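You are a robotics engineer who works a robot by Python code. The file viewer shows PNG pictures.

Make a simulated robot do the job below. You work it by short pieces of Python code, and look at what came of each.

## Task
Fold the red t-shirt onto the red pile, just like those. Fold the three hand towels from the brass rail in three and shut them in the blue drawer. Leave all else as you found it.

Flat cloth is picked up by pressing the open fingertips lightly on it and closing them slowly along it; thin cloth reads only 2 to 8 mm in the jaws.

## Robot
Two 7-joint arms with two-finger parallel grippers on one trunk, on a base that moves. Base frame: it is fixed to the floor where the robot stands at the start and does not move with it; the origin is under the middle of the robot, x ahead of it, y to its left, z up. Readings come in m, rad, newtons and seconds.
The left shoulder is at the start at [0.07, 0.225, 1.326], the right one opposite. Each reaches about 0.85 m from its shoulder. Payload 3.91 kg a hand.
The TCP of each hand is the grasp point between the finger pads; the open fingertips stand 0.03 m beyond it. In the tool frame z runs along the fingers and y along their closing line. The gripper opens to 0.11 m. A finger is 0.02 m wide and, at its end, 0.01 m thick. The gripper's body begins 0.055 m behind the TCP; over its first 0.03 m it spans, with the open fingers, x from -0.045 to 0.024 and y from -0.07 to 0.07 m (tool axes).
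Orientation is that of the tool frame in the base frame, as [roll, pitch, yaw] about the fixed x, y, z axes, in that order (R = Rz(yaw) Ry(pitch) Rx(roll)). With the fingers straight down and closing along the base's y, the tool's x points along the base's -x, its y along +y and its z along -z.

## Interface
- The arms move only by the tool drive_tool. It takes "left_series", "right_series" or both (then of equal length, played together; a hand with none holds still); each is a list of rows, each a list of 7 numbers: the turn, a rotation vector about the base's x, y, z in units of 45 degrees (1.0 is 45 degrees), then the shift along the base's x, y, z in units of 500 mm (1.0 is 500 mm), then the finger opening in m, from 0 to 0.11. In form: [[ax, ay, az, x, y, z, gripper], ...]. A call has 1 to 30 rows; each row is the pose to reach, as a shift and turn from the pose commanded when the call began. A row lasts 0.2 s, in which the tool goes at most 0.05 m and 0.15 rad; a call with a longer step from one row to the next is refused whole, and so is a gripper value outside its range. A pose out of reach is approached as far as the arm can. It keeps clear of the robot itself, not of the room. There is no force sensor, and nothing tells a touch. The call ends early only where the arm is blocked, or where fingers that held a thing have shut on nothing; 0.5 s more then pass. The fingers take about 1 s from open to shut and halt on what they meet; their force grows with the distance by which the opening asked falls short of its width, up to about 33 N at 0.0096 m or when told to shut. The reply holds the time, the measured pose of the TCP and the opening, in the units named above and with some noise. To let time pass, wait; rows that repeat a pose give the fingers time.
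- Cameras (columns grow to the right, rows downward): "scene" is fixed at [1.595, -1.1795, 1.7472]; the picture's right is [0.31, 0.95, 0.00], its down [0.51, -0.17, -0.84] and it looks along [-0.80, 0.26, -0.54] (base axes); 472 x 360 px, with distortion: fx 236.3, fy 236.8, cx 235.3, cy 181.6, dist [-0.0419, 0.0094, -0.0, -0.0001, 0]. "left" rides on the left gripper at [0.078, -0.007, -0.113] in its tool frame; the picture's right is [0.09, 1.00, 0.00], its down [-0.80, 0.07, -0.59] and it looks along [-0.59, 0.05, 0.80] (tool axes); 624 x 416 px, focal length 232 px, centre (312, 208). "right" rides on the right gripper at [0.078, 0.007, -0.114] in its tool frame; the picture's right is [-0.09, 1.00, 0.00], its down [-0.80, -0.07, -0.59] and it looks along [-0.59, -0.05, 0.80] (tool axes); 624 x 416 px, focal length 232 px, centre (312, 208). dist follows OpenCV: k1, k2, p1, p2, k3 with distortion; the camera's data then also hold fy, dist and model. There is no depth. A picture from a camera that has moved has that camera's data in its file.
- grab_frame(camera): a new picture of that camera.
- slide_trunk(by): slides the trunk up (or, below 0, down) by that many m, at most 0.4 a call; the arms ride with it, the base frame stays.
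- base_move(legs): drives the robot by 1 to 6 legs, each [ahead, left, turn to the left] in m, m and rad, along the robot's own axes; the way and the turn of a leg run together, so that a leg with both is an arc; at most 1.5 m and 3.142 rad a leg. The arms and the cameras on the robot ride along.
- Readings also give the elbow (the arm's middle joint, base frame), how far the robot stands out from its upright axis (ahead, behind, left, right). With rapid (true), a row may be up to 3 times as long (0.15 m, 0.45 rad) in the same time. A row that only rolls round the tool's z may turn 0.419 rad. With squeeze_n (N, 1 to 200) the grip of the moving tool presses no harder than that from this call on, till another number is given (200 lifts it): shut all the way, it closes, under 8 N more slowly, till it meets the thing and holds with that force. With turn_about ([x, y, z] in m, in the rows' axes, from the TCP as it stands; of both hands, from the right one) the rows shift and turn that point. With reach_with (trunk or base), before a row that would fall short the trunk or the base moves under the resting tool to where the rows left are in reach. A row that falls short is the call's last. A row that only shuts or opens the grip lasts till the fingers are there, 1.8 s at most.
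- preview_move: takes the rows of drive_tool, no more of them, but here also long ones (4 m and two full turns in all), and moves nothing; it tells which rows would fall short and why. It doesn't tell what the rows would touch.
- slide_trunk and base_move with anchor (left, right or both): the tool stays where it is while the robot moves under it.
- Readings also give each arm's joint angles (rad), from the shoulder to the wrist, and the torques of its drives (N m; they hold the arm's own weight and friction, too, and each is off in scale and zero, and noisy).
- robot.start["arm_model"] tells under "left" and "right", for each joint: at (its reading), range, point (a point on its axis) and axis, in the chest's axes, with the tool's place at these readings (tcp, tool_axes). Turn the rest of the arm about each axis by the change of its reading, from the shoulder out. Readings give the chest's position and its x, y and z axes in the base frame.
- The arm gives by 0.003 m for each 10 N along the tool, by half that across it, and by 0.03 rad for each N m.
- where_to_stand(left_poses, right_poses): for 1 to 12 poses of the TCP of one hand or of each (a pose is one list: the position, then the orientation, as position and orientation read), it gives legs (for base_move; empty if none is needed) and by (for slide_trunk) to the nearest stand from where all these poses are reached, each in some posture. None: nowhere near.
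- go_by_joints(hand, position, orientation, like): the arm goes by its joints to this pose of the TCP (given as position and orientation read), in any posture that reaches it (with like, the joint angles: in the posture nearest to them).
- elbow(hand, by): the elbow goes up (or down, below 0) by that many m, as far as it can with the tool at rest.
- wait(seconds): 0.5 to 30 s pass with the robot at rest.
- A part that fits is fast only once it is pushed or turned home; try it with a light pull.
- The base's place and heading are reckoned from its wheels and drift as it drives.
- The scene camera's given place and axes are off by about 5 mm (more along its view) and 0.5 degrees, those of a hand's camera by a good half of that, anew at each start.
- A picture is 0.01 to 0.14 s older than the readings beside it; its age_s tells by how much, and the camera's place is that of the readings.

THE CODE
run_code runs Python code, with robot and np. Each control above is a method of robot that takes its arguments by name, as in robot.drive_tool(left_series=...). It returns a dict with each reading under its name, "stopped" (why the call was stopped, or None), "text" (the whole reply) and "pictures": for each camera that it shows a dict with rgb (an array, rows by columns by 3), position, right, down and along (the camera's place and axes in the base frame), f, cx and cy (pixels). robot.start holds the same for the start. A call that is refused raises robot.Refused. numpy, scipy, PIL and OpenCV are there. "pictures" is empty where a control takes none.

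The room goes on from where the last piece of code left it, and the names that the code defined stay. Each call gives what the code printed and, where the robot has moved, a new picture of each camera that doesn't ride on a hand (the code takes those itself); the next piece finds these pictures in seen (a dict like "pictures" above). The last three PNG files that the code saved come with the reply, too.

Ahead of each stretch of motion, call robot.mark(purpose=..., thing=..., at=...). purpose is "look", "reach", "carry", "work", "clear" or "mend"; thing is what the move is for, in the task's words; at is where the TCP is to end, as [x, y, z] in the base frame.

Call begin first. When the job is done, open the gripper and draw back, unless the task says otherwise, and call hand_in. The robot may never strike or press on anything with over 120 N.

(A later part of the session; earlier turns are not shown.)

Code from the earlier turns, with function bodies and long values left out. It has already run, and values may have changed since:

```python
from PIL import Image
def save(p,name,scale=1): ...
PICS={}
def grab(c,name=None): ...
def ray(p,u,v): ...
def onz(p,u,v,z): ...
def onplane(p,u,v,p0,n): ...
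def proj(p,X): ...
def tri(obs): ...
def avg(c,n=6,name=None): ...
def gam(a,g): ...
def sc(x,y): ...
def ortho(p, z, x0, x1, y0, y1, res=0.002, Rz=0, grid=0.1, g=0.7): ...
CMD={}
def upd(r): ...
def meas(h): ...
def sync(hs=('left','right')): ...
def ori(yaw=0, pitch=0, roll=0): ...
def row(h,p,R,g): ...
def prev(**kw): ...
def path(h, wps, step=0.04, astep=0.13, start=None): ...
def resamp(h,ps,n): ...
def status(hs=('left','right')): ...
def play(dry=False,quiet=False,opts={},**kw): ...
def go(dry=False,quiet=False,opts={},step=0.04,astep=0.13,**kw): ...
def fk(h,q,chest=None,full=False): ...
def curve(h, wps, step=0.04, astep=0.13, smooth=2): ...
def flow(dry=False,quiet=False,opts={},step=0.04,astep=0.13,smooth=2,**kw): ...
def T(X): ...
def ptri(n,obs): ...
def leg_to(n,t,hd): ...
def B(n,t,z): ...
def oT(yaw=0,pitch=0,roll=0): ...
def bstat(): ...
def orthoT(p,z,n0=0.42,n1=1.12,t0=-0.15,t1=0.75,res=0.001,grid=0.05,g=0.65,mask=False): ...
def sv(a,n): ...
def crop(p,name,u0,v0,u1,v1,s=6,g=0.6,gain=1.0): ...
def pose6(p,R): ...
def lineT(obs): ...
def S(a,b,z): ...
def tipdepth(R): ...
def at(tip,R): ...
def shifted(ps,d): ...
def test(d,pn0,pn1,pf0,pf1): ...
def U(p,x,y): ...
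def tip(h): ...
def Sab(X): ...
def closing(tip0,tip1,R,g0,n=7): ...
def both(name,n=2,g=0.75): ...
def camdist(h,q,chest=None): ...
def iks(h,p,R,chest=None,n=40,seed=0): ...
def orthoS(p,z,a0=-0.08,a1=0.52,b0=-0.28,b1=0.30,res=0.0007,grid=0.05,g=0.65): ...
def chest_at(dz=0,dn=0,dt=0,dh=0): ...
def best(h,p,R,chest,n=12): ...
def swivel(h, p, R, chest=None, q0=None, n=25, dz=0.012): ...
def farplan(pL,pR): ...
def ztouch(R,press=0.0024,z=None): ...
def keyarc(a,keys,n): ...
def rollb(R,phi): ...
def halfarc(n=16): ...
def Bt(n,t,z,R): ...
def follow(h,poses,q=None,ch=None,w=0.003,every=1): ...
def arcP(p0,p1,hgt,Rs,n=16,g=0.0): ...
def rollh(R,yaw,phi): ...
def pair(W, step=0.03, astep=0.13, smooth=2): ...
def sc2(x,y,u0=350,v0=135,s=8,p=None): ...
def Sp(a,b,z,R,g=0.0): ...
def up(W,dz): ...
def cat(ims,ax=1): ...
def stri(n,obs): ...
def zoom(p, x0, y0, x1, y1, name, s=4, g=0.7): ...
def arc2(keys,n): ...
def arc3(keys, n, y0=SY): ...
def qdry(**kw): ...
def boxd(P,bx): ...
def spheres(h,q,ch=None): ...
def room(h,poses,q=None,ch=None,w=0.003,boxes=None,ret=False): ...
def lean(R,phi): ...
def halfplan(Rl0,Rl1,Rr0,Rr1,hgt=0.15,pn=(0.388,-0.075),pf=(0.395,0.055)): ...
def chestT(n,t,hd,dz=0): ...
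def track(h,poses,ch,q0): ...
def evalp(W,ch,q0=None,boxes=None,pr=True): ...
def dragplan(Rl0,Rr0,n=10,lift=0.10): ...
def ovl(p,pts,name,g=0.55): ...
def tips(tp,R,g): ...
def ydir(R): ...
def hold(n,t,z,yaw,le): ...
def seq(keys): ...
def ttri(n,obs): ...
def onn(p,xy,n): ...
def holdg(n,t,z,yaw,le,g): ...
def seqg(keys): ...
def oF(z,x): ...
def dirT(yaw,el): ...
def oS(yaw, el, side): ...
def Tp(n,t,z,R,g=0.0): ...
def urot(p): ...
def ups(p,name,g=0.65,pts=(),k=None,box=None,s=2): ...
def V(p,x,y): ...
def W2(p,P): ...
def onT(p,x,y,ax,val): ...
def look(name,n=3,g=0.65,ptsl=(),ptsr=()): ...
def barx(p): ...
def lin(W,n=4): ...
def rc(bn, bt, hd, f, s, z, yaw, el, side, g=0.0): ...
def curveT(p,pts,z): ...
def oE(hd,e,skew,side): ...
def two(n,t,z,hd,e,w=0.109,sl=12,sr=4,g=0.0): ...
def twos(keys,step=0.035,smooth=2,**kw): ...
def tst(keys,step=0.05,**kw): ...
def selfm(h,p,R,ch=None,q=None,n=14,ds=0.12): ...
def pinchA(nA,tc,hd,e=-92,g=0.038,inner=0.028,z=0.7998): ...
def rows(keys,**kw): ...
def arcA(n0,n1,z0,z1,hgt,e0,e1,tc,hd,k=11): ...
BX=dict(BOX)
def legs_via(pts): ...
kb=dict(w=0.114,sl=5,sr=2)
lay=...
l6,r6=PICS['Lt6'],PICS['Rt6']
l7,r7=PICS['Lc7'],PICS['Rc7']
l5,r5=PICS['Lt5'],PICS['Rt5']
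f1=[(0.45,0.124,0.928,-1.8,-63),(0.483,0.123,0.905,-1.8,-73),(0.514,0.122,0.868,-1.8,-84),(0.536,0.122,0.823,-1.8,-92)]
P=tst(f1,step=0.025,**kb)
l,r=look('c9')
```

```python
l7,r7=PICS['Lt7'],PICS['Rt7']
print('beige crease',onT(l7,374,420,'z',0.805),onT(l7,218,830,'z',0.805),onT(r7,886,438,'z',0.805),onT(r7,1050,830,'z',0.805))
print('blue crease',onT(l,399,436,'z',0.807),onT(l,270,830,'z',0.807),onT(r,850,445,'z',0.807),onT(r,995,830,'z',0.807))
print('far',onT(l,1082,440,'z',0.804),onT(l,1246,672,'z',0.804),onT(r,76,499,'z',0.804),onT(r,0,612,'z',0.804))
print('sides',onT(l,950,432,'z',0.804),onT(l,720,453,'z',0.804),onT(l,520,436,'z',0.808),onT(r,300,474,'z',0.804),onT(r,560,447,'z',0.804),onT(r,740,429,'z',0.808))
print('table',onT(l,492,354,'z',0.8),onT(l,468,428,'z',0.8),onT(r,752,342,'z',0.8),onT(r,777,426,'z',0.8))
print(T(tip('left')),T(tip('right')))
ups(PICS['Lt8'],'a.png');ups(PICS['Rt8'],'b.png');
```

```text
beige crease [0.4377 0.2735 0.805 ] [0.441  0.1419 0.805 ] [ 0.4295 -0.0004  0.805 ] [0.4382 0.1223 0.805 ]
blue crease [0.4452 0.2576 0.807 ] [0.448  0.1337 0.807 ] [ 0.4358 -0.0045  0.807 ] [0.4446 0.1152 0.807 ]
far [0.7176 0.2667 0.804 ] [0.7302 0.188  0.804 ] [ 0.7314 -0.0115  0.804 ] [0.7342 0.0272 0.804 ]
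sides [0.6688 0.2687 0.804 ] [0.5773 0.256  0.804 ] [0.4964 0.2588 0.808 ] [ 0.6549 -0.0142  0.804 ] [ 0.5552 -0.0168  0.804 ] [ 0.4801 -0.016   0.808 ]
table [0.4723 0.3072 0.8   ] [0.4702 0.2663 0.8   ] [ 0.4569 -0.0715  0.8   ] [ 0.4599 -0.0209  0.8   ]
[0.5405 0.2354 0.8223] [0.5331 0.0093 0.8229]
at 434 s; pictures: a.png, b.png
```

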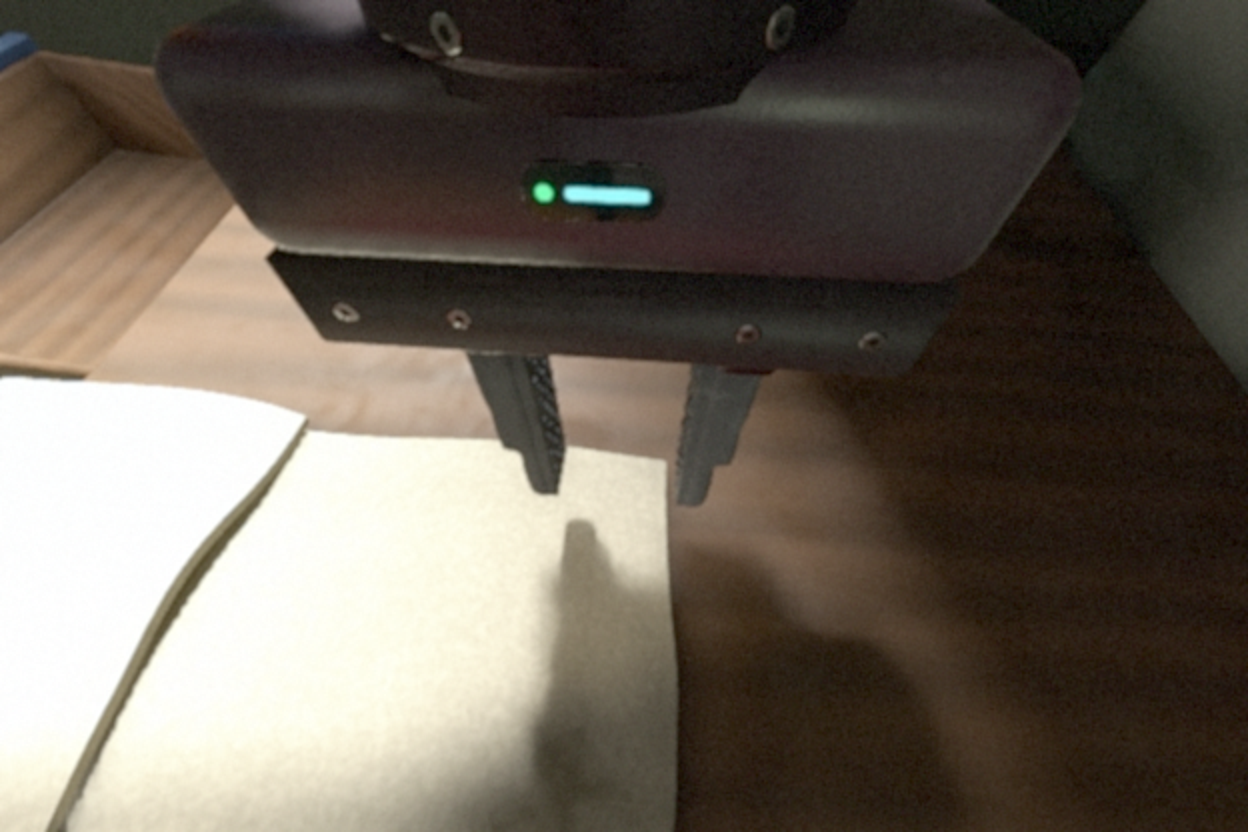

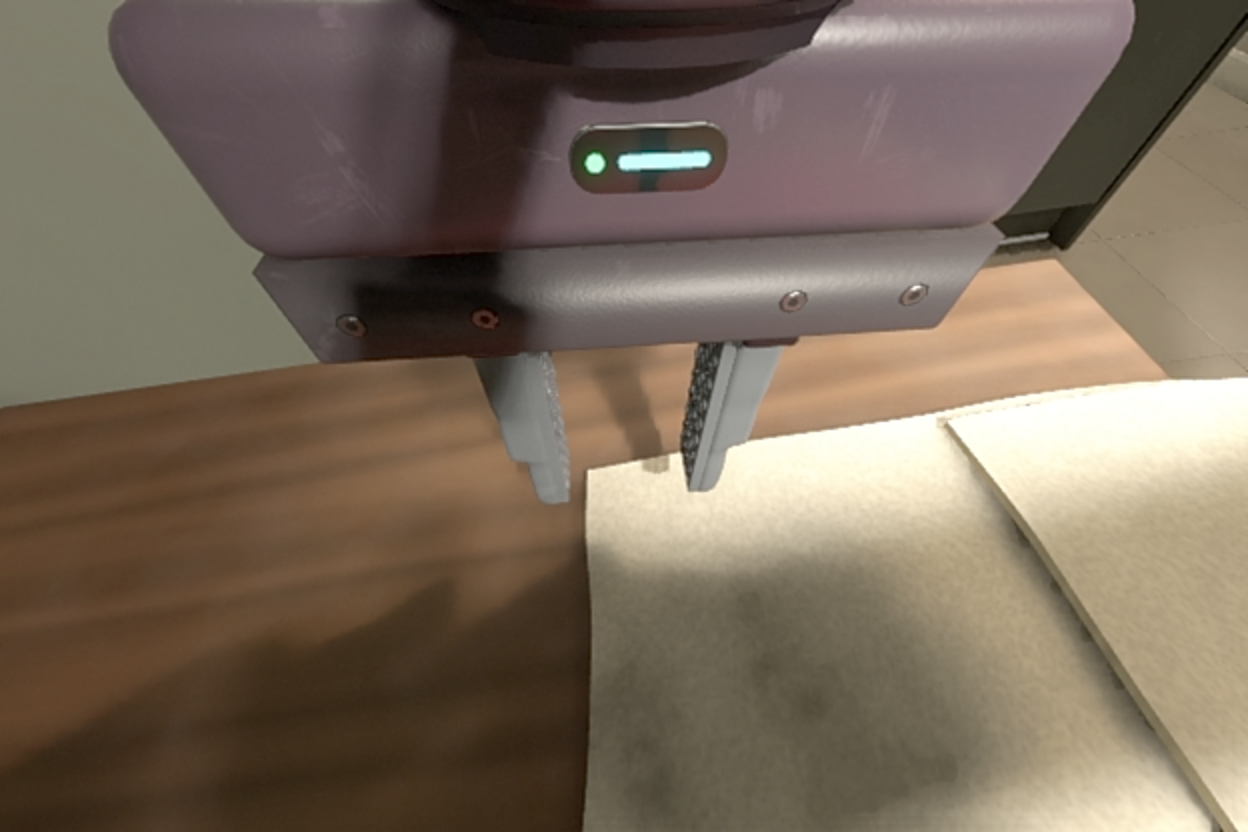

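```python
kb2=dict(w=0.115,sl=5,sr=2)
rel=[(0.545,0.122,0.820,-1.8,-94),(0.556,0.122,0.819,-1.8,-94,dict(g=0.014)),(0.569,0.122,0.818,-1.8,-94,dict(g=0.03)),(0.583,0.122,0.8175,-1.8,-94,dict(g=0.038)),(0.598,0.122,0.8175,-1.8,-93,dict(g=0.038))]
P1=rows(rel,**kb2)
print(qdry(**P1))
robot.mark(purpose='work',thing='blue hand towel',at=[float(x) for x in P1['left'][-1][0]])
sv={h:list(CMD[h]) for h in CMD}
for h in P1: CMD[h]=list(P1[h][-1])
P2=twos([(0.64,0.124,0.832,-1.8,-90),(0.712,0.127,0.838,-1.8,-85)],step=0.03,smooth=1,g=0.038,w=0.114,sl=4,sr=3)
CMD.update(sv)
P={h:P1[h]+P2[h] for h in P1}; print(qdry(**P))
for h in P: room(h,P[h],boxes=BX)
play(**P)
l,r=look('c10')
```

```text
every row is in reach
every row is in reach
left {}
right {}
left p [0.5439 0.5215 0.8674] err mm [ 0.4 -0.2 -0.4] ang [-0.001  0.002  0.001] gap 0.0382 elb [0.187, 0.395, 1.103] 
    q [0.553, -0.15, -0.093, 0.939, 0.077, -1.414, 1.527] tau [13.77, -4.26, -1.38, 9.5, 0.02, 0.07, -0.09]
right p [0.6345 0.3099 0.8681] err mm [-0.2  1.1  0.3] ang [0.004 0.001 0.003] gap 0.0382 elb [0.339, 0.076, 1.086] 
    q [0.443, -0.164, -0.157, 1.096, 0.436, -1.443, 1.459] tau [17.43, -3.72, -0.98, 8.52, -0.09, 0.19, -0.05]
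t 437.0 base [0.0664, 0.1215, 0.528] chest [0.0709, 0.1215, 1.344] out [0.67, 0.26, 0.29, 0.29]
at 437 s; pictures: scene, a.png, b.png
```

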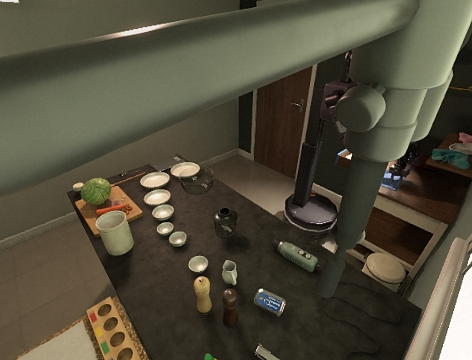

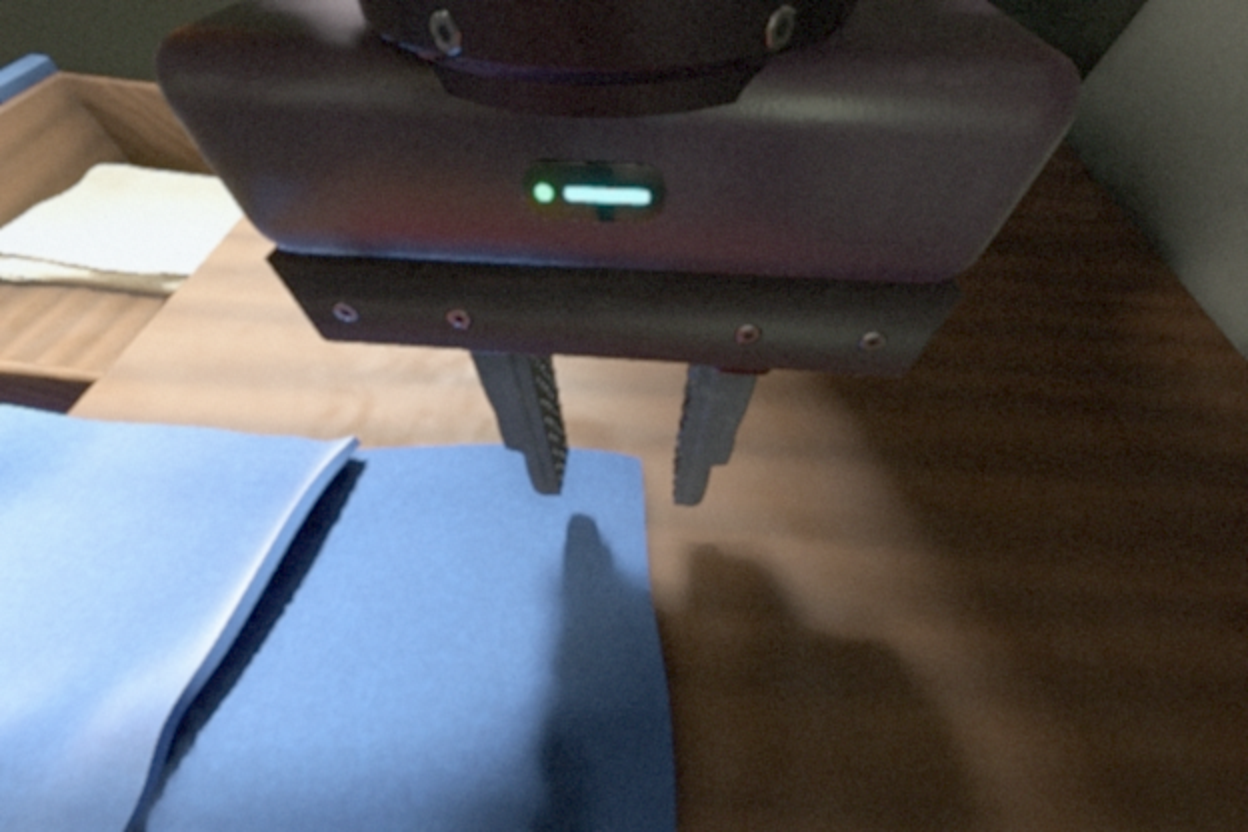

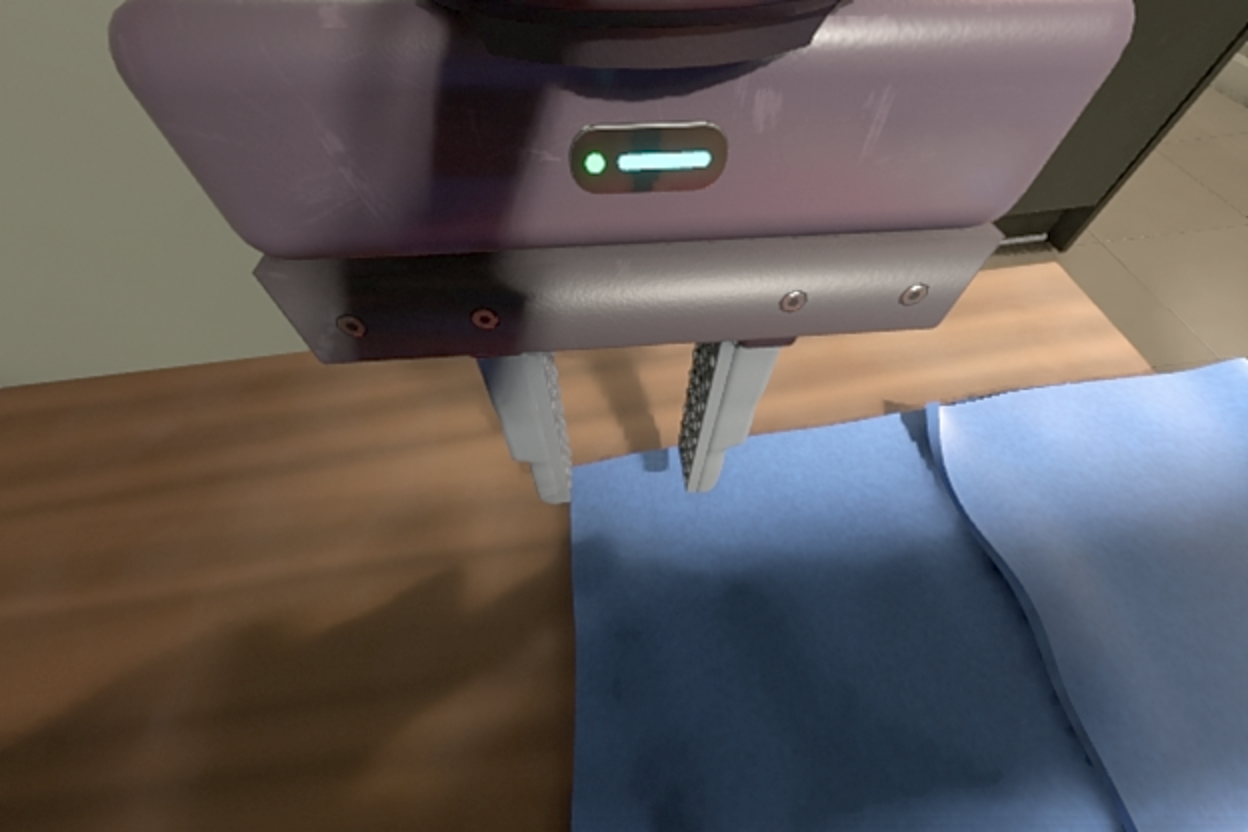

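```python
print('far L',[onT(l,x,y,'z',0.805).round(4).tolist() for x,y in [(641,458),(645,520),(652,590),(672,730),(675,830)]])
print('far R',[onT(r,x,y,'z',0.805).round(4).tolist() for x,y in [(572,466),(571,530),(575,620),(573,830)]])
print('flap end',onT(l,355,440,'z',0.818),onT(l,240,610,'z',0.818),onT(l,135,825,'z',0.81),onT(r,932,405,'z',0.818),onT(r,1040,650,'z',0.81),onT(r,1130,825,'z',0.81))
l8,r8=PICS['Lt8'],PICS['Rt8']
print('beige far',onT(l8,665,462,'z',0.804),onT(l8,667,520,'z',0.804),onT(r8,587,471,'z',0.804),onT(r8,586,530,'z',0.804))
print('beige flap',onT(l8,307,416,'z',0.81),onT(r8,945,421,'z',0.81))
ups(PICS['Lt9'],'a.png');ups(PICS['Rt9'],'b.png');
```

```text
far L [[0.7245, 0.2661, 0.805], [0.7271, 0.2382, 0.805], [0.7306, 0.2114, 0.805], [0.7382, 0.1683, 0.805], [0.7392, 0.1437, 0.805]]
far R [[0.731, -0.0109, 0.805], [0.7331, 0.018, 0.805], [0.7335, 0.0519, 0.805], [0.7376, 0.1096, 0.805]]
flap end [0.61   0.2564 0.818 ] [0.5967 0.1928 0.818 ] [0.5902 0.1389 0.81  ] [ 0.5791 -0.0084  0.818 ] [0.5839 0.0812 0.81  ] [0.5855 0.1237 0.81  ]
beige far [0.7347 0.2716 0.804 ] [0.736  0.2451 0.804 ] [ 0.7262 -0.0047  0.804 ] [0.7287 0.0222 0.804 ]
beige flap [0.5817 0.2729 0.81  ] [0.5728 0.0009 0.81  ]
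at 437 s; pictures: a.png, b.png
```

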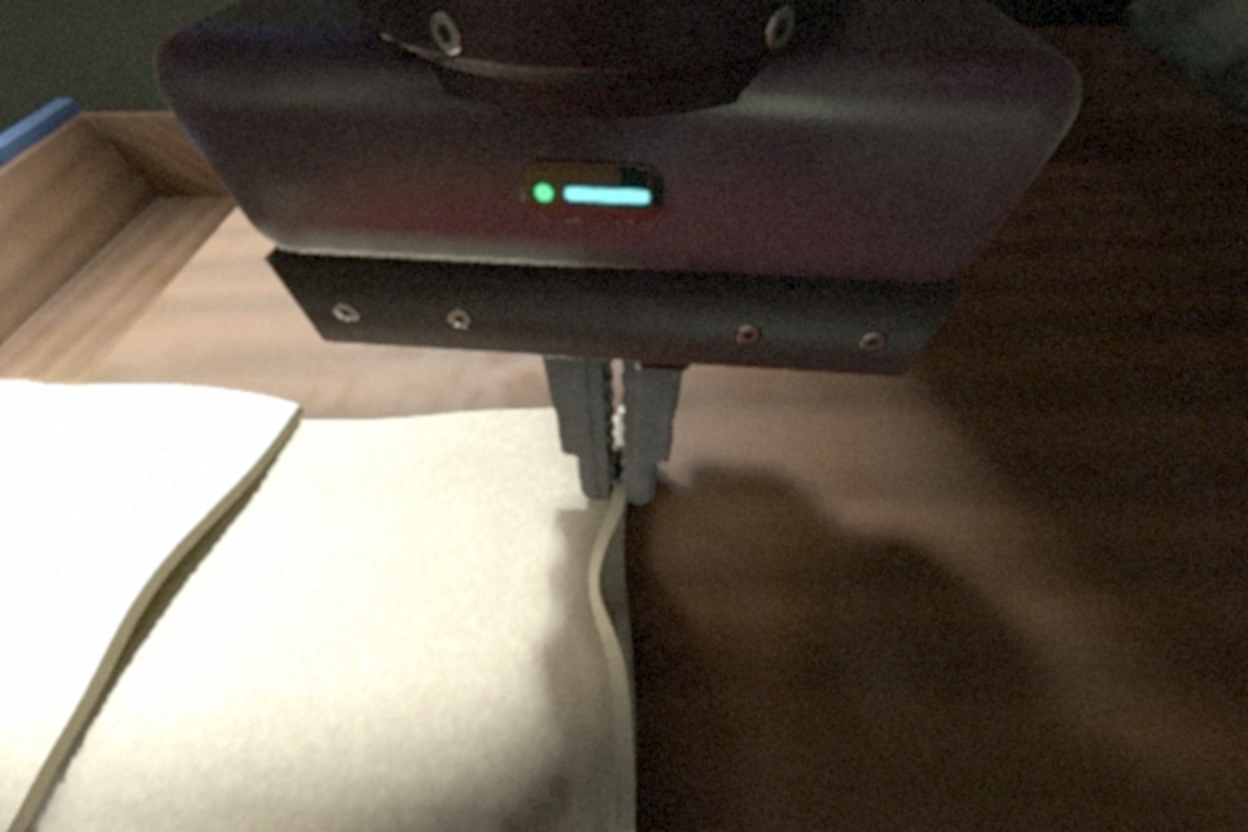

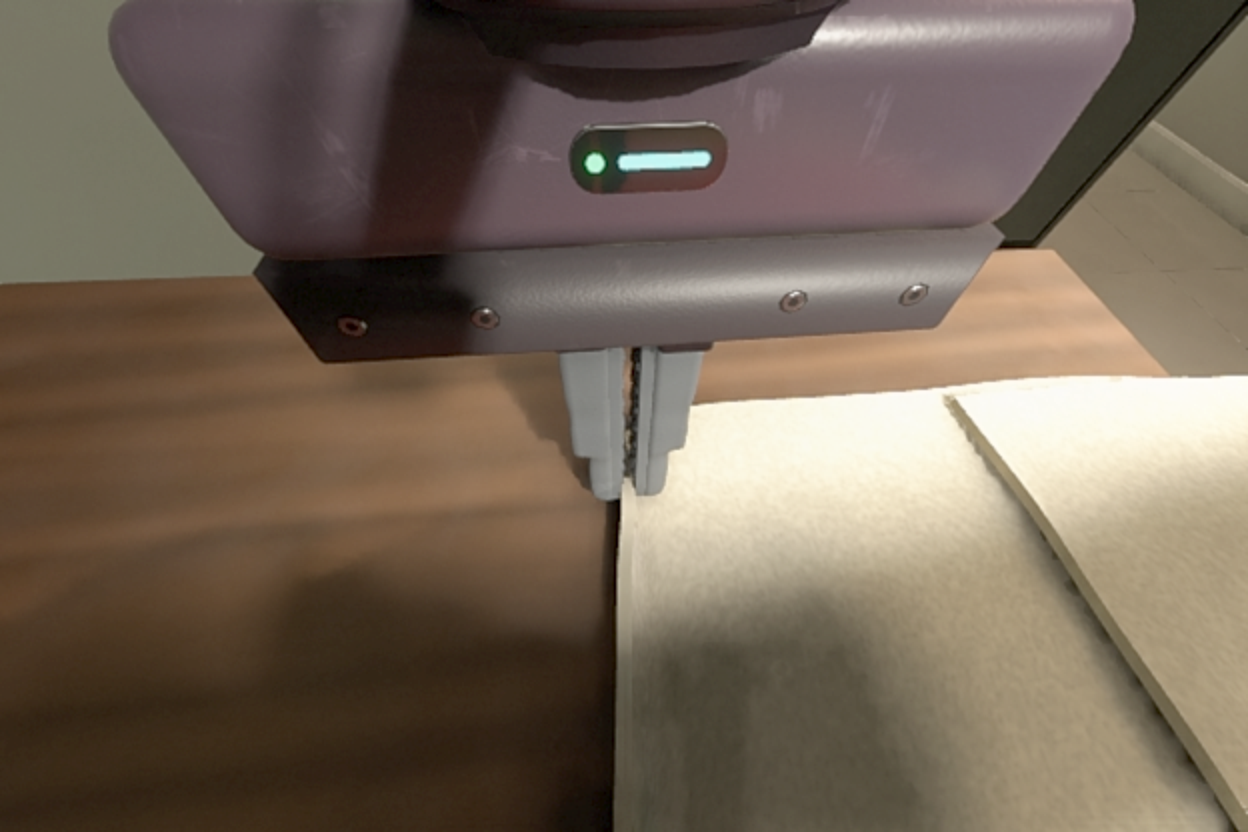

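```python
print('left side',onT(l,0,403,'z',0.812),onT(l,68,413,'z',0.80),onT(l,200,428,'z',0.81))
print('right',onT(r,1246,360,'z',0.812),onT(r,1155,374,'z',0.80))
for z in (0.81,0.815,0.82,0.825): print(z,onT(l,357,440,'z',z),onT(r,932,404,'z',z))
print('shadow',onT(l,366,461,'z',0.805))
ups(l,'a.png',box=(0,330,450,700),s=2,g=0.7); ups(r,'b.png',box=(800,280,1248,650),s=2,g=0.7);
s=avg('scene',4,'S30'); Image.fromarray(gam(s['rgb'],0.7)).crop((370,150,430,205)).resize((1080,990),Image.BICUBIC).save('c.png')
```

```text
left side [0.4655 0.262  0.812 ] [0.4782 0.2662 0.8   ] [0.5434 0.2596 0.81  ]
right [ 0.4402 -0.0118  0.812 ] [ 0.4639 -0.0179  0.8   ]
0.81 [0.6062 0.2604 0.81  ] [ 0.5729 -0.0133  0.81  ]
0.815 [0.609  0.2579 0.815 ] [ 0.5767 -0.0105  0.815 ]
0.82 [0.6119 0.2554 0.82  ] [ 0.5804 -0.0078  0.82  ]
0.825 [0.6148 0.253  0.825 ] [ 0.5842 -0.005   0.825 ]
shadow [0.6103 0.2536 0.805 ]
at 437 s; pictures: a.png, b.png, c.png
```

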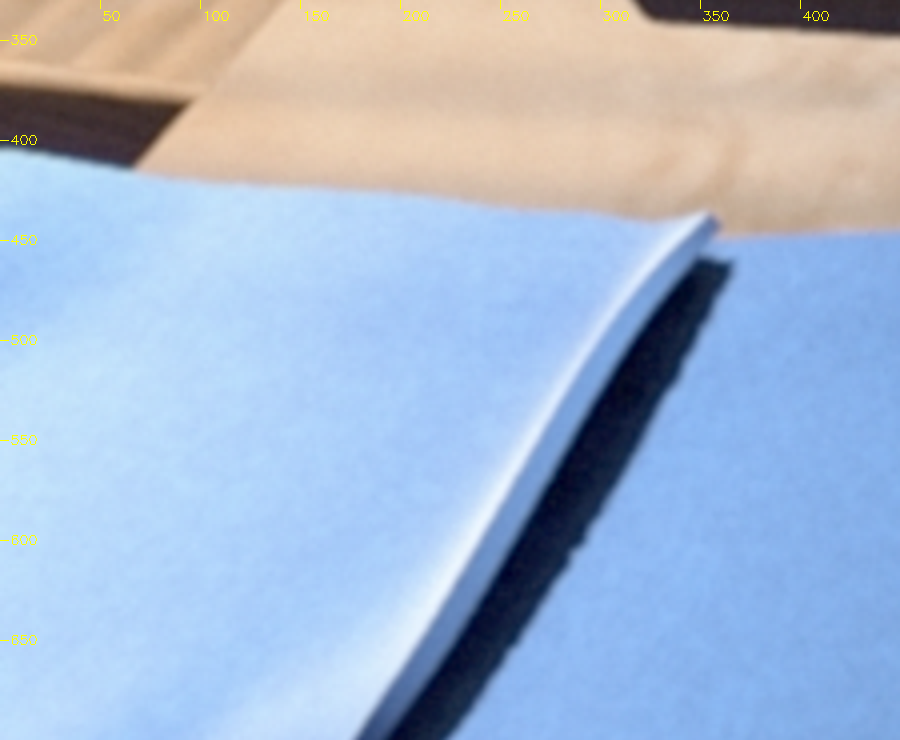

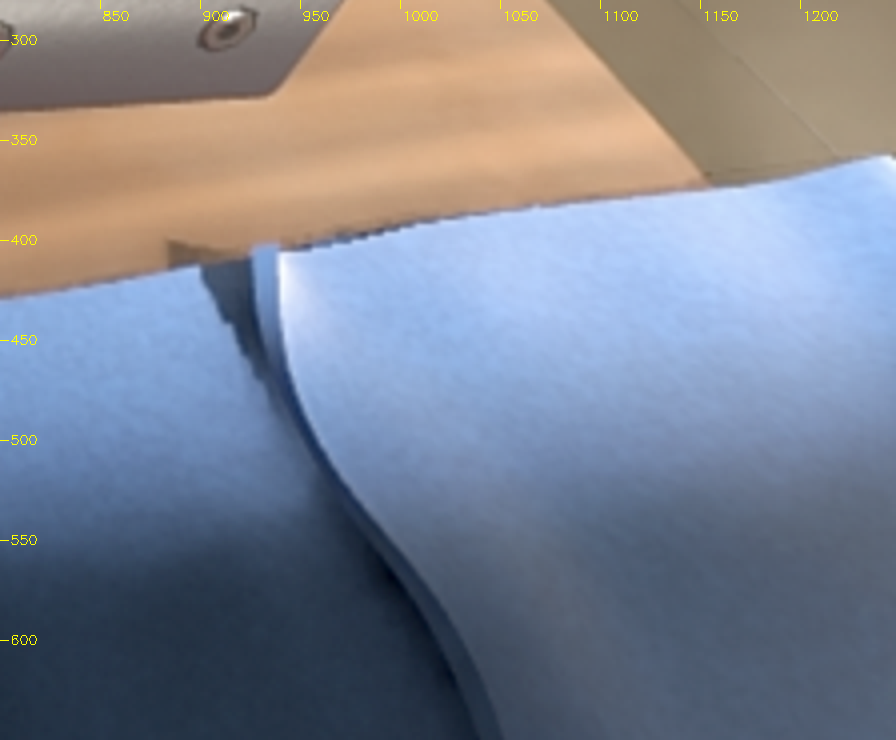

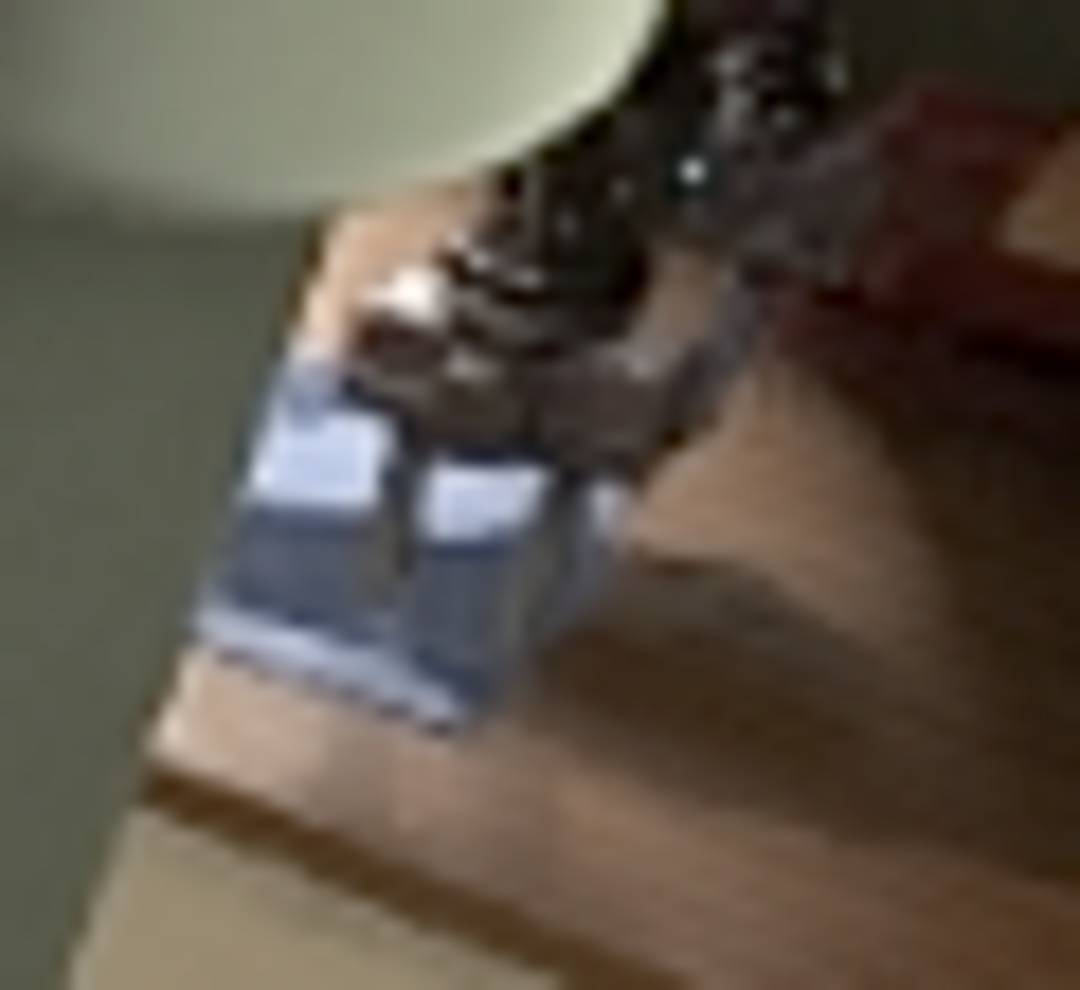

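```python
kp=dict(w=0.114,sl=4,sr=3)
dn,cl,nj=pinchA(0.7295,0.1275,1.5)
Pd=twos(dn,step=0.018,smooth=0.5,**kp); Pc=rows(cl,**kp)
P={h:Pd[h]+Pc[h] for h in Pd}; print(qdry(**P))
for h in P: room(h,P[h],boxes=BX)
robot.mark(purpose='reach',thing='blue hand towel',at=[float(x) for x in P['left'][-1][0]])
play(**Pd); play(**Pc)
l,r=look('c11')
```

```text
every row is in reach
left {'table': (0.079, 'hand', 8)}
right {'table': (0.079, 'hand', 2)}
left p [0.5517 0.525  0.8329] err mm [3.5 0.6 3.2] ang [ 0.002 -0.005 -0.002] gap 0.0381 elb [0.233, 0.417, 1.15] 
    q [0.789, -0.168, -0.03, 0.469, 0.086, -1.29, 1.567] tau [11.11, -3.07, -0.58, 5.61, -0.17, -0.01, -0.12]
right p [0.6525 0.3189 0.8323] err mm [0.9 1.8 2.6] ang [ 0.    -0.004  0.001] gap 0.0382 elb [0.385, 0.108, 1.128] 
    q [0.677, -0.188, -0.031, 0.648, 0.319, -1.346, 1.466] tau [16.56, -4.09, -1.21, 6.17, -0.4, 0.09, 0.03]
t 438.0 base [0.0664, 0.1215, 0.526] chest [0.0697, 0.1203, 1.3444] out [0.68, 0.26, 0.29, 0.29]
left p [0.54   0.5188 0.8338] err mm [5.3 0.7 4.1] ang [ 0.005 -0.007 -0.004] gap 0.009 elb [0.213, 0.405, 1.126] 
    q [0.677, -0.166, -0.058, 0.654, 0.106, -1.358, 1.552] tau [8.57, -3.17, -1.07, 4.28, 0.07, -0.63, -0.07]
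right p [0.6404 0.3134 0.8328] err mm [2.4 2.6 3.1] ang [0.001 0.002 0.004] gap 0.0037 elb [0.37, 0.1, 1.113] 
    q [0.604, -0.187, -0.059, 0.764, 0.349, -1.393, 1.443] tau [14.43, -3.13, -0.53, 4.94, -0.13, -0.41, -0.06]
t 439.7 base [0.0665, 0.1215, 0.526] chest [0.0702, 0.1208, 1.3441] out [0.67, 0.26, 0.29, 0.29]
at 440 s; pictures: scene, a.png, b.png
```

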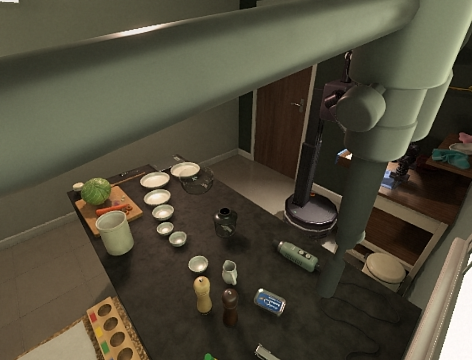

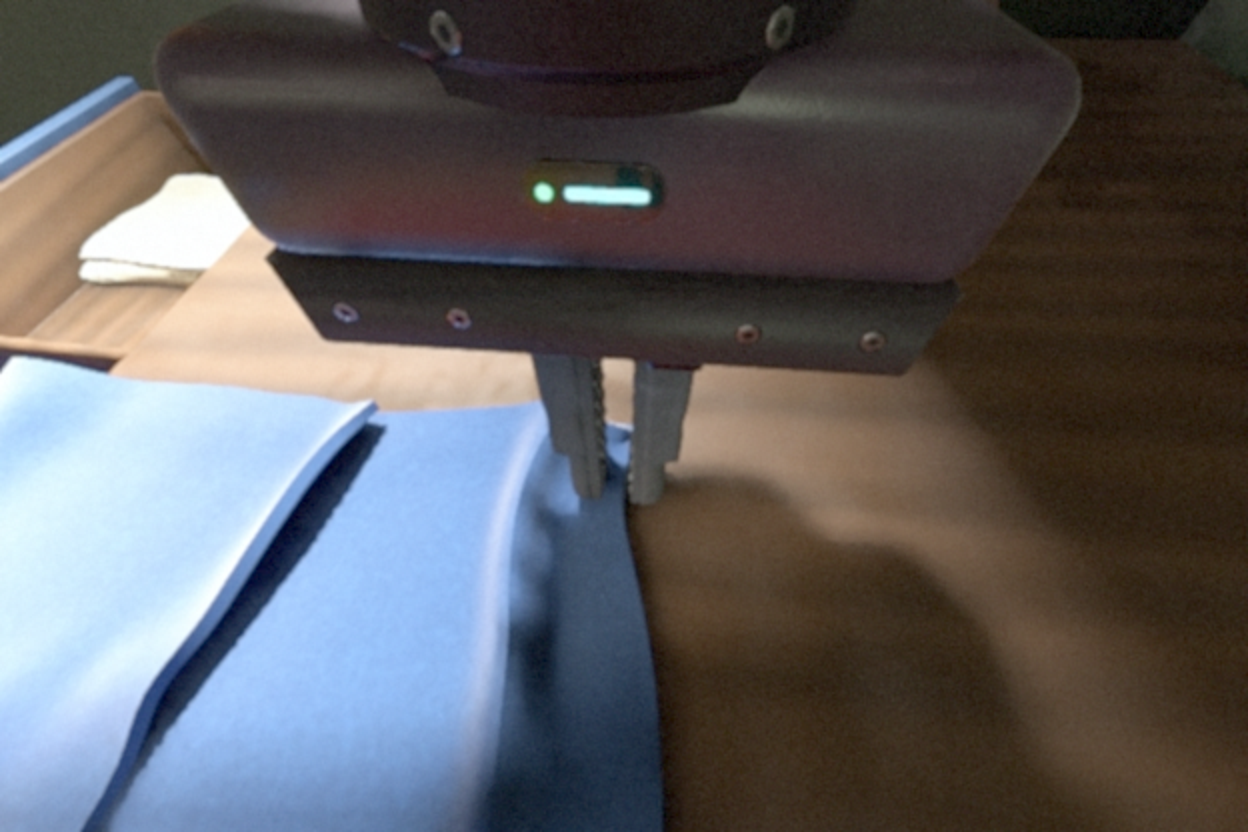

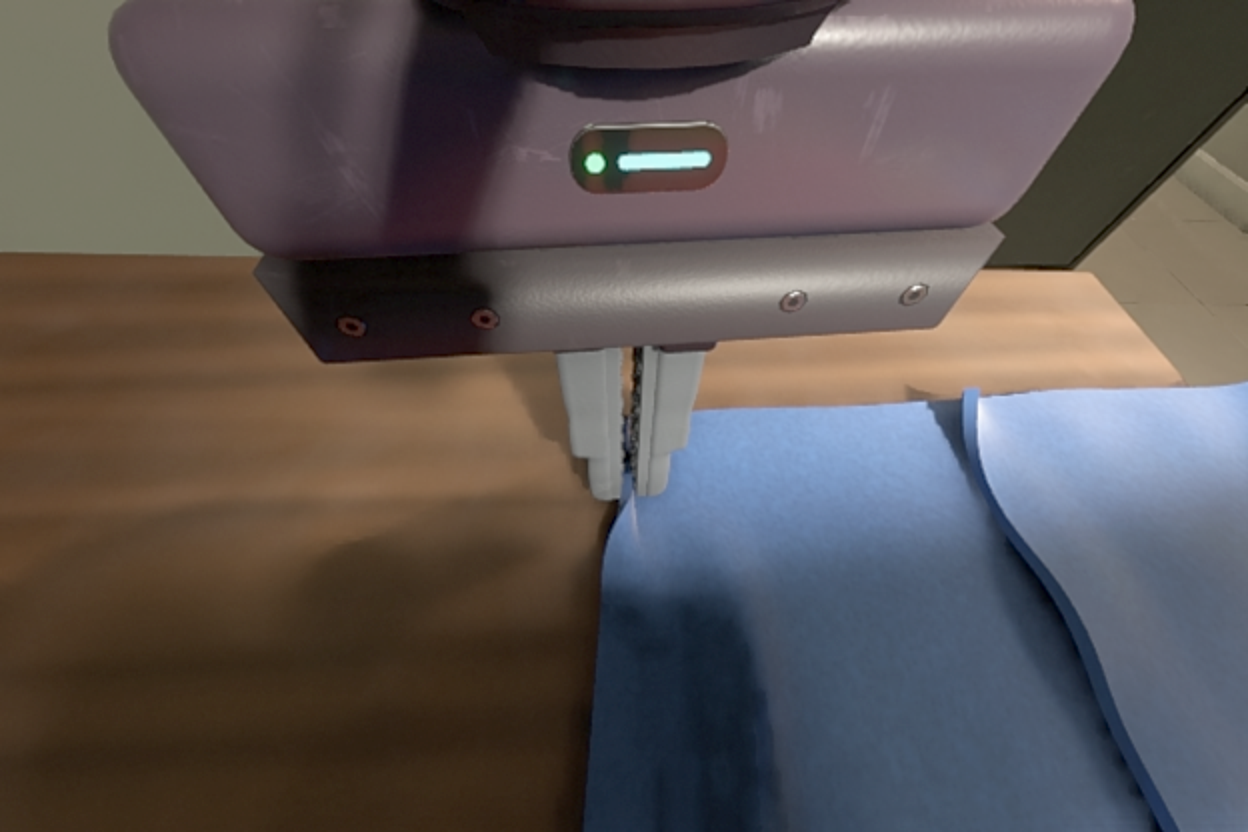

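```python
r_=robot.wait(seconds=0.5); upd(r_); status()
l,r=look('c12',n=5)
ups(l,'a.png',box=(460,350,740,630),s=4,g=0.45); ups(r,'b.png',box=(500,350,780,630),s=4,g=0.6);
print(T(tip('left')),T(tip('right')))
```

```text
left p [0.5399 0.5188 0.8338] err mm [5.2 0.7 4.1] ang [ 0.005 -0.007 -0.004] gap 0.009 elb [0.213, 0.405, 1.126] 
    q [0.677, -0.166, -0.058, 0.654, 0.106, -1.36, 1.552] tau [8.52, -3.54, -0.83, 4.21, 0.0, -0.6, -0.06]
right p [0.6404 0.3134 0.8328] err mm [2.4 2.6 3.1] ang [0.001 0.002 0.004] gap 0.0037 elb [0.37, 0.1, 1.113] 
    q [0.604, -0.187, -0.059, 0.764, 0.349, -1.393, 1.443] tau [13.88, -3.37, -0.8, 5.39, -0.05, -0.35, -0.02]
t 440.2 base [0.0664, 0.1215, 0.526] chest [0.0702, 0.1207, 1.3441] out [0.67, 0.26, 0.29, 0.29]
[0.7078 0.24   0.8039] [0.7117 0.015  0.8029]
at 440 s; pictures: scene, a.png, b.png
```

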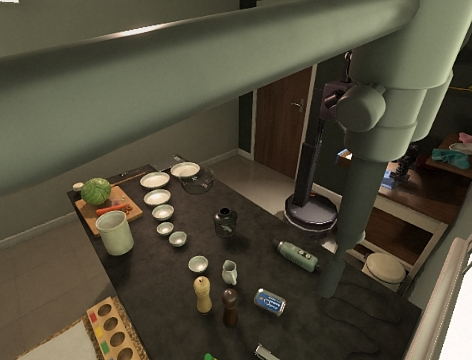

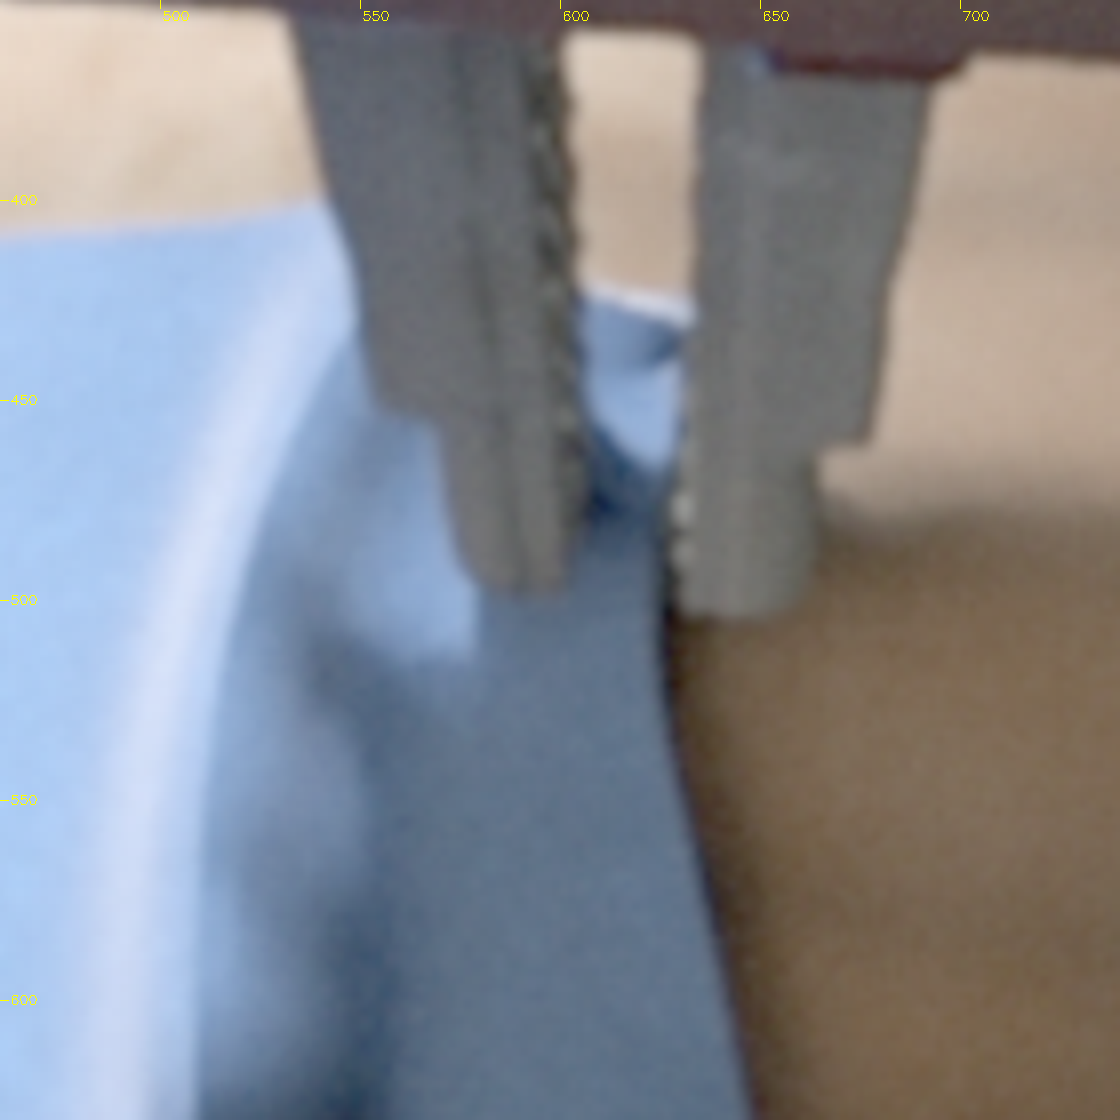

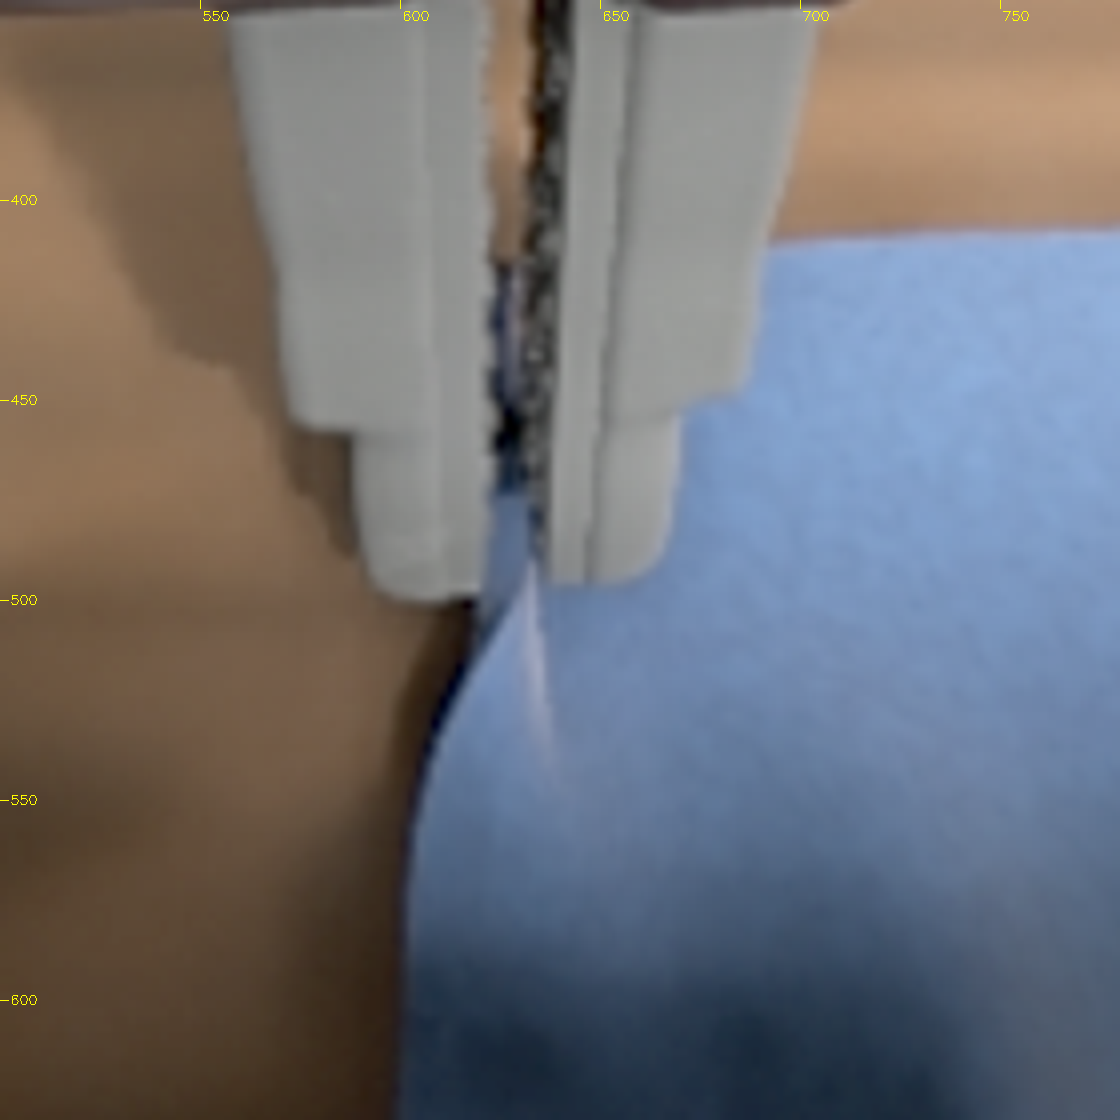

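```python
A=arcA(nj,0.466,0.803,0.836,0.10,-92,-35,0.1275,1.5)
A=[(a[0],0.1275-0.005*i/10,a[2],1.5-3.5*i/10,a[4]) for i,a in enumerate(A)]
print(np.round(A,3))
P=twos(A[:2],step=0.02,smooth=0.7,**kp); print(qdry(**P))
robot.mark(purpose='work',thing='blue hand towel',at=[float(x) for x in P['left'][-1][0]])
play(**P)
l,r=look('c13')
```

```text
[[  0.701   0.128   0.834   1.5   -86.818]
 [  0.686   0.127   0.863   1.15  -81.636]
 [  0.664   0.126   0.888   0.8   -76.455]
 [  0.635   0.126   0.906   0.45  -71.273]
 [  0.603   0.126   0.917   0.1   -66.091]
 [  0.569   0.125   0.92   -0.25  -60.909]
 [  0.536   0.124   0.915  -0.6   -55.727]
 [  0.507   0.124   0.903  -0.95  -50.545]
 [  0.485   0.124   0.884  -1.3   -45.364]
 [  0.471   0.123   0.861  -1.65  -40.182]
 [  0.466   0.122   0.836  -2.    -35.   ]]
every row is in reach
left p [0.5139 0.5071 0.8922] err mm [ 0.5 -0.4 -0.5] ang [-0.003  0.004  0.003] gap 0.0029 elb [0.146, 0.375, 1.075] 
    q [0.377, -0.133, -0.152, 1.255, 0.164, -1.496, 1.522] tau [12.09, -5.42, -0.97, 10.03, -0.18, 0.16, -0.09]
right p [0.6157 0.3001 0.8923] err mm [ 0.2  0.5 -0.4] ang [0.002 0.001 0.002] gap 0.0035 elb [0.319, 0.053, 1.07] 
    q [0.335, -0.124, -0.234, 1.312, 0.487, -1.497, 1.405] tau [16.73, -3.74, -0.34, 8.47, -0.23, 0.35, -0.04]
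t 441.5 base [0.0664, 0.1215, 0.526] chest [0.0701, 0.1208, 1.344] out [0.63, 0.26, 0.29, 0.29]
at 442 s; pictures: scene, a.png, b.png
```

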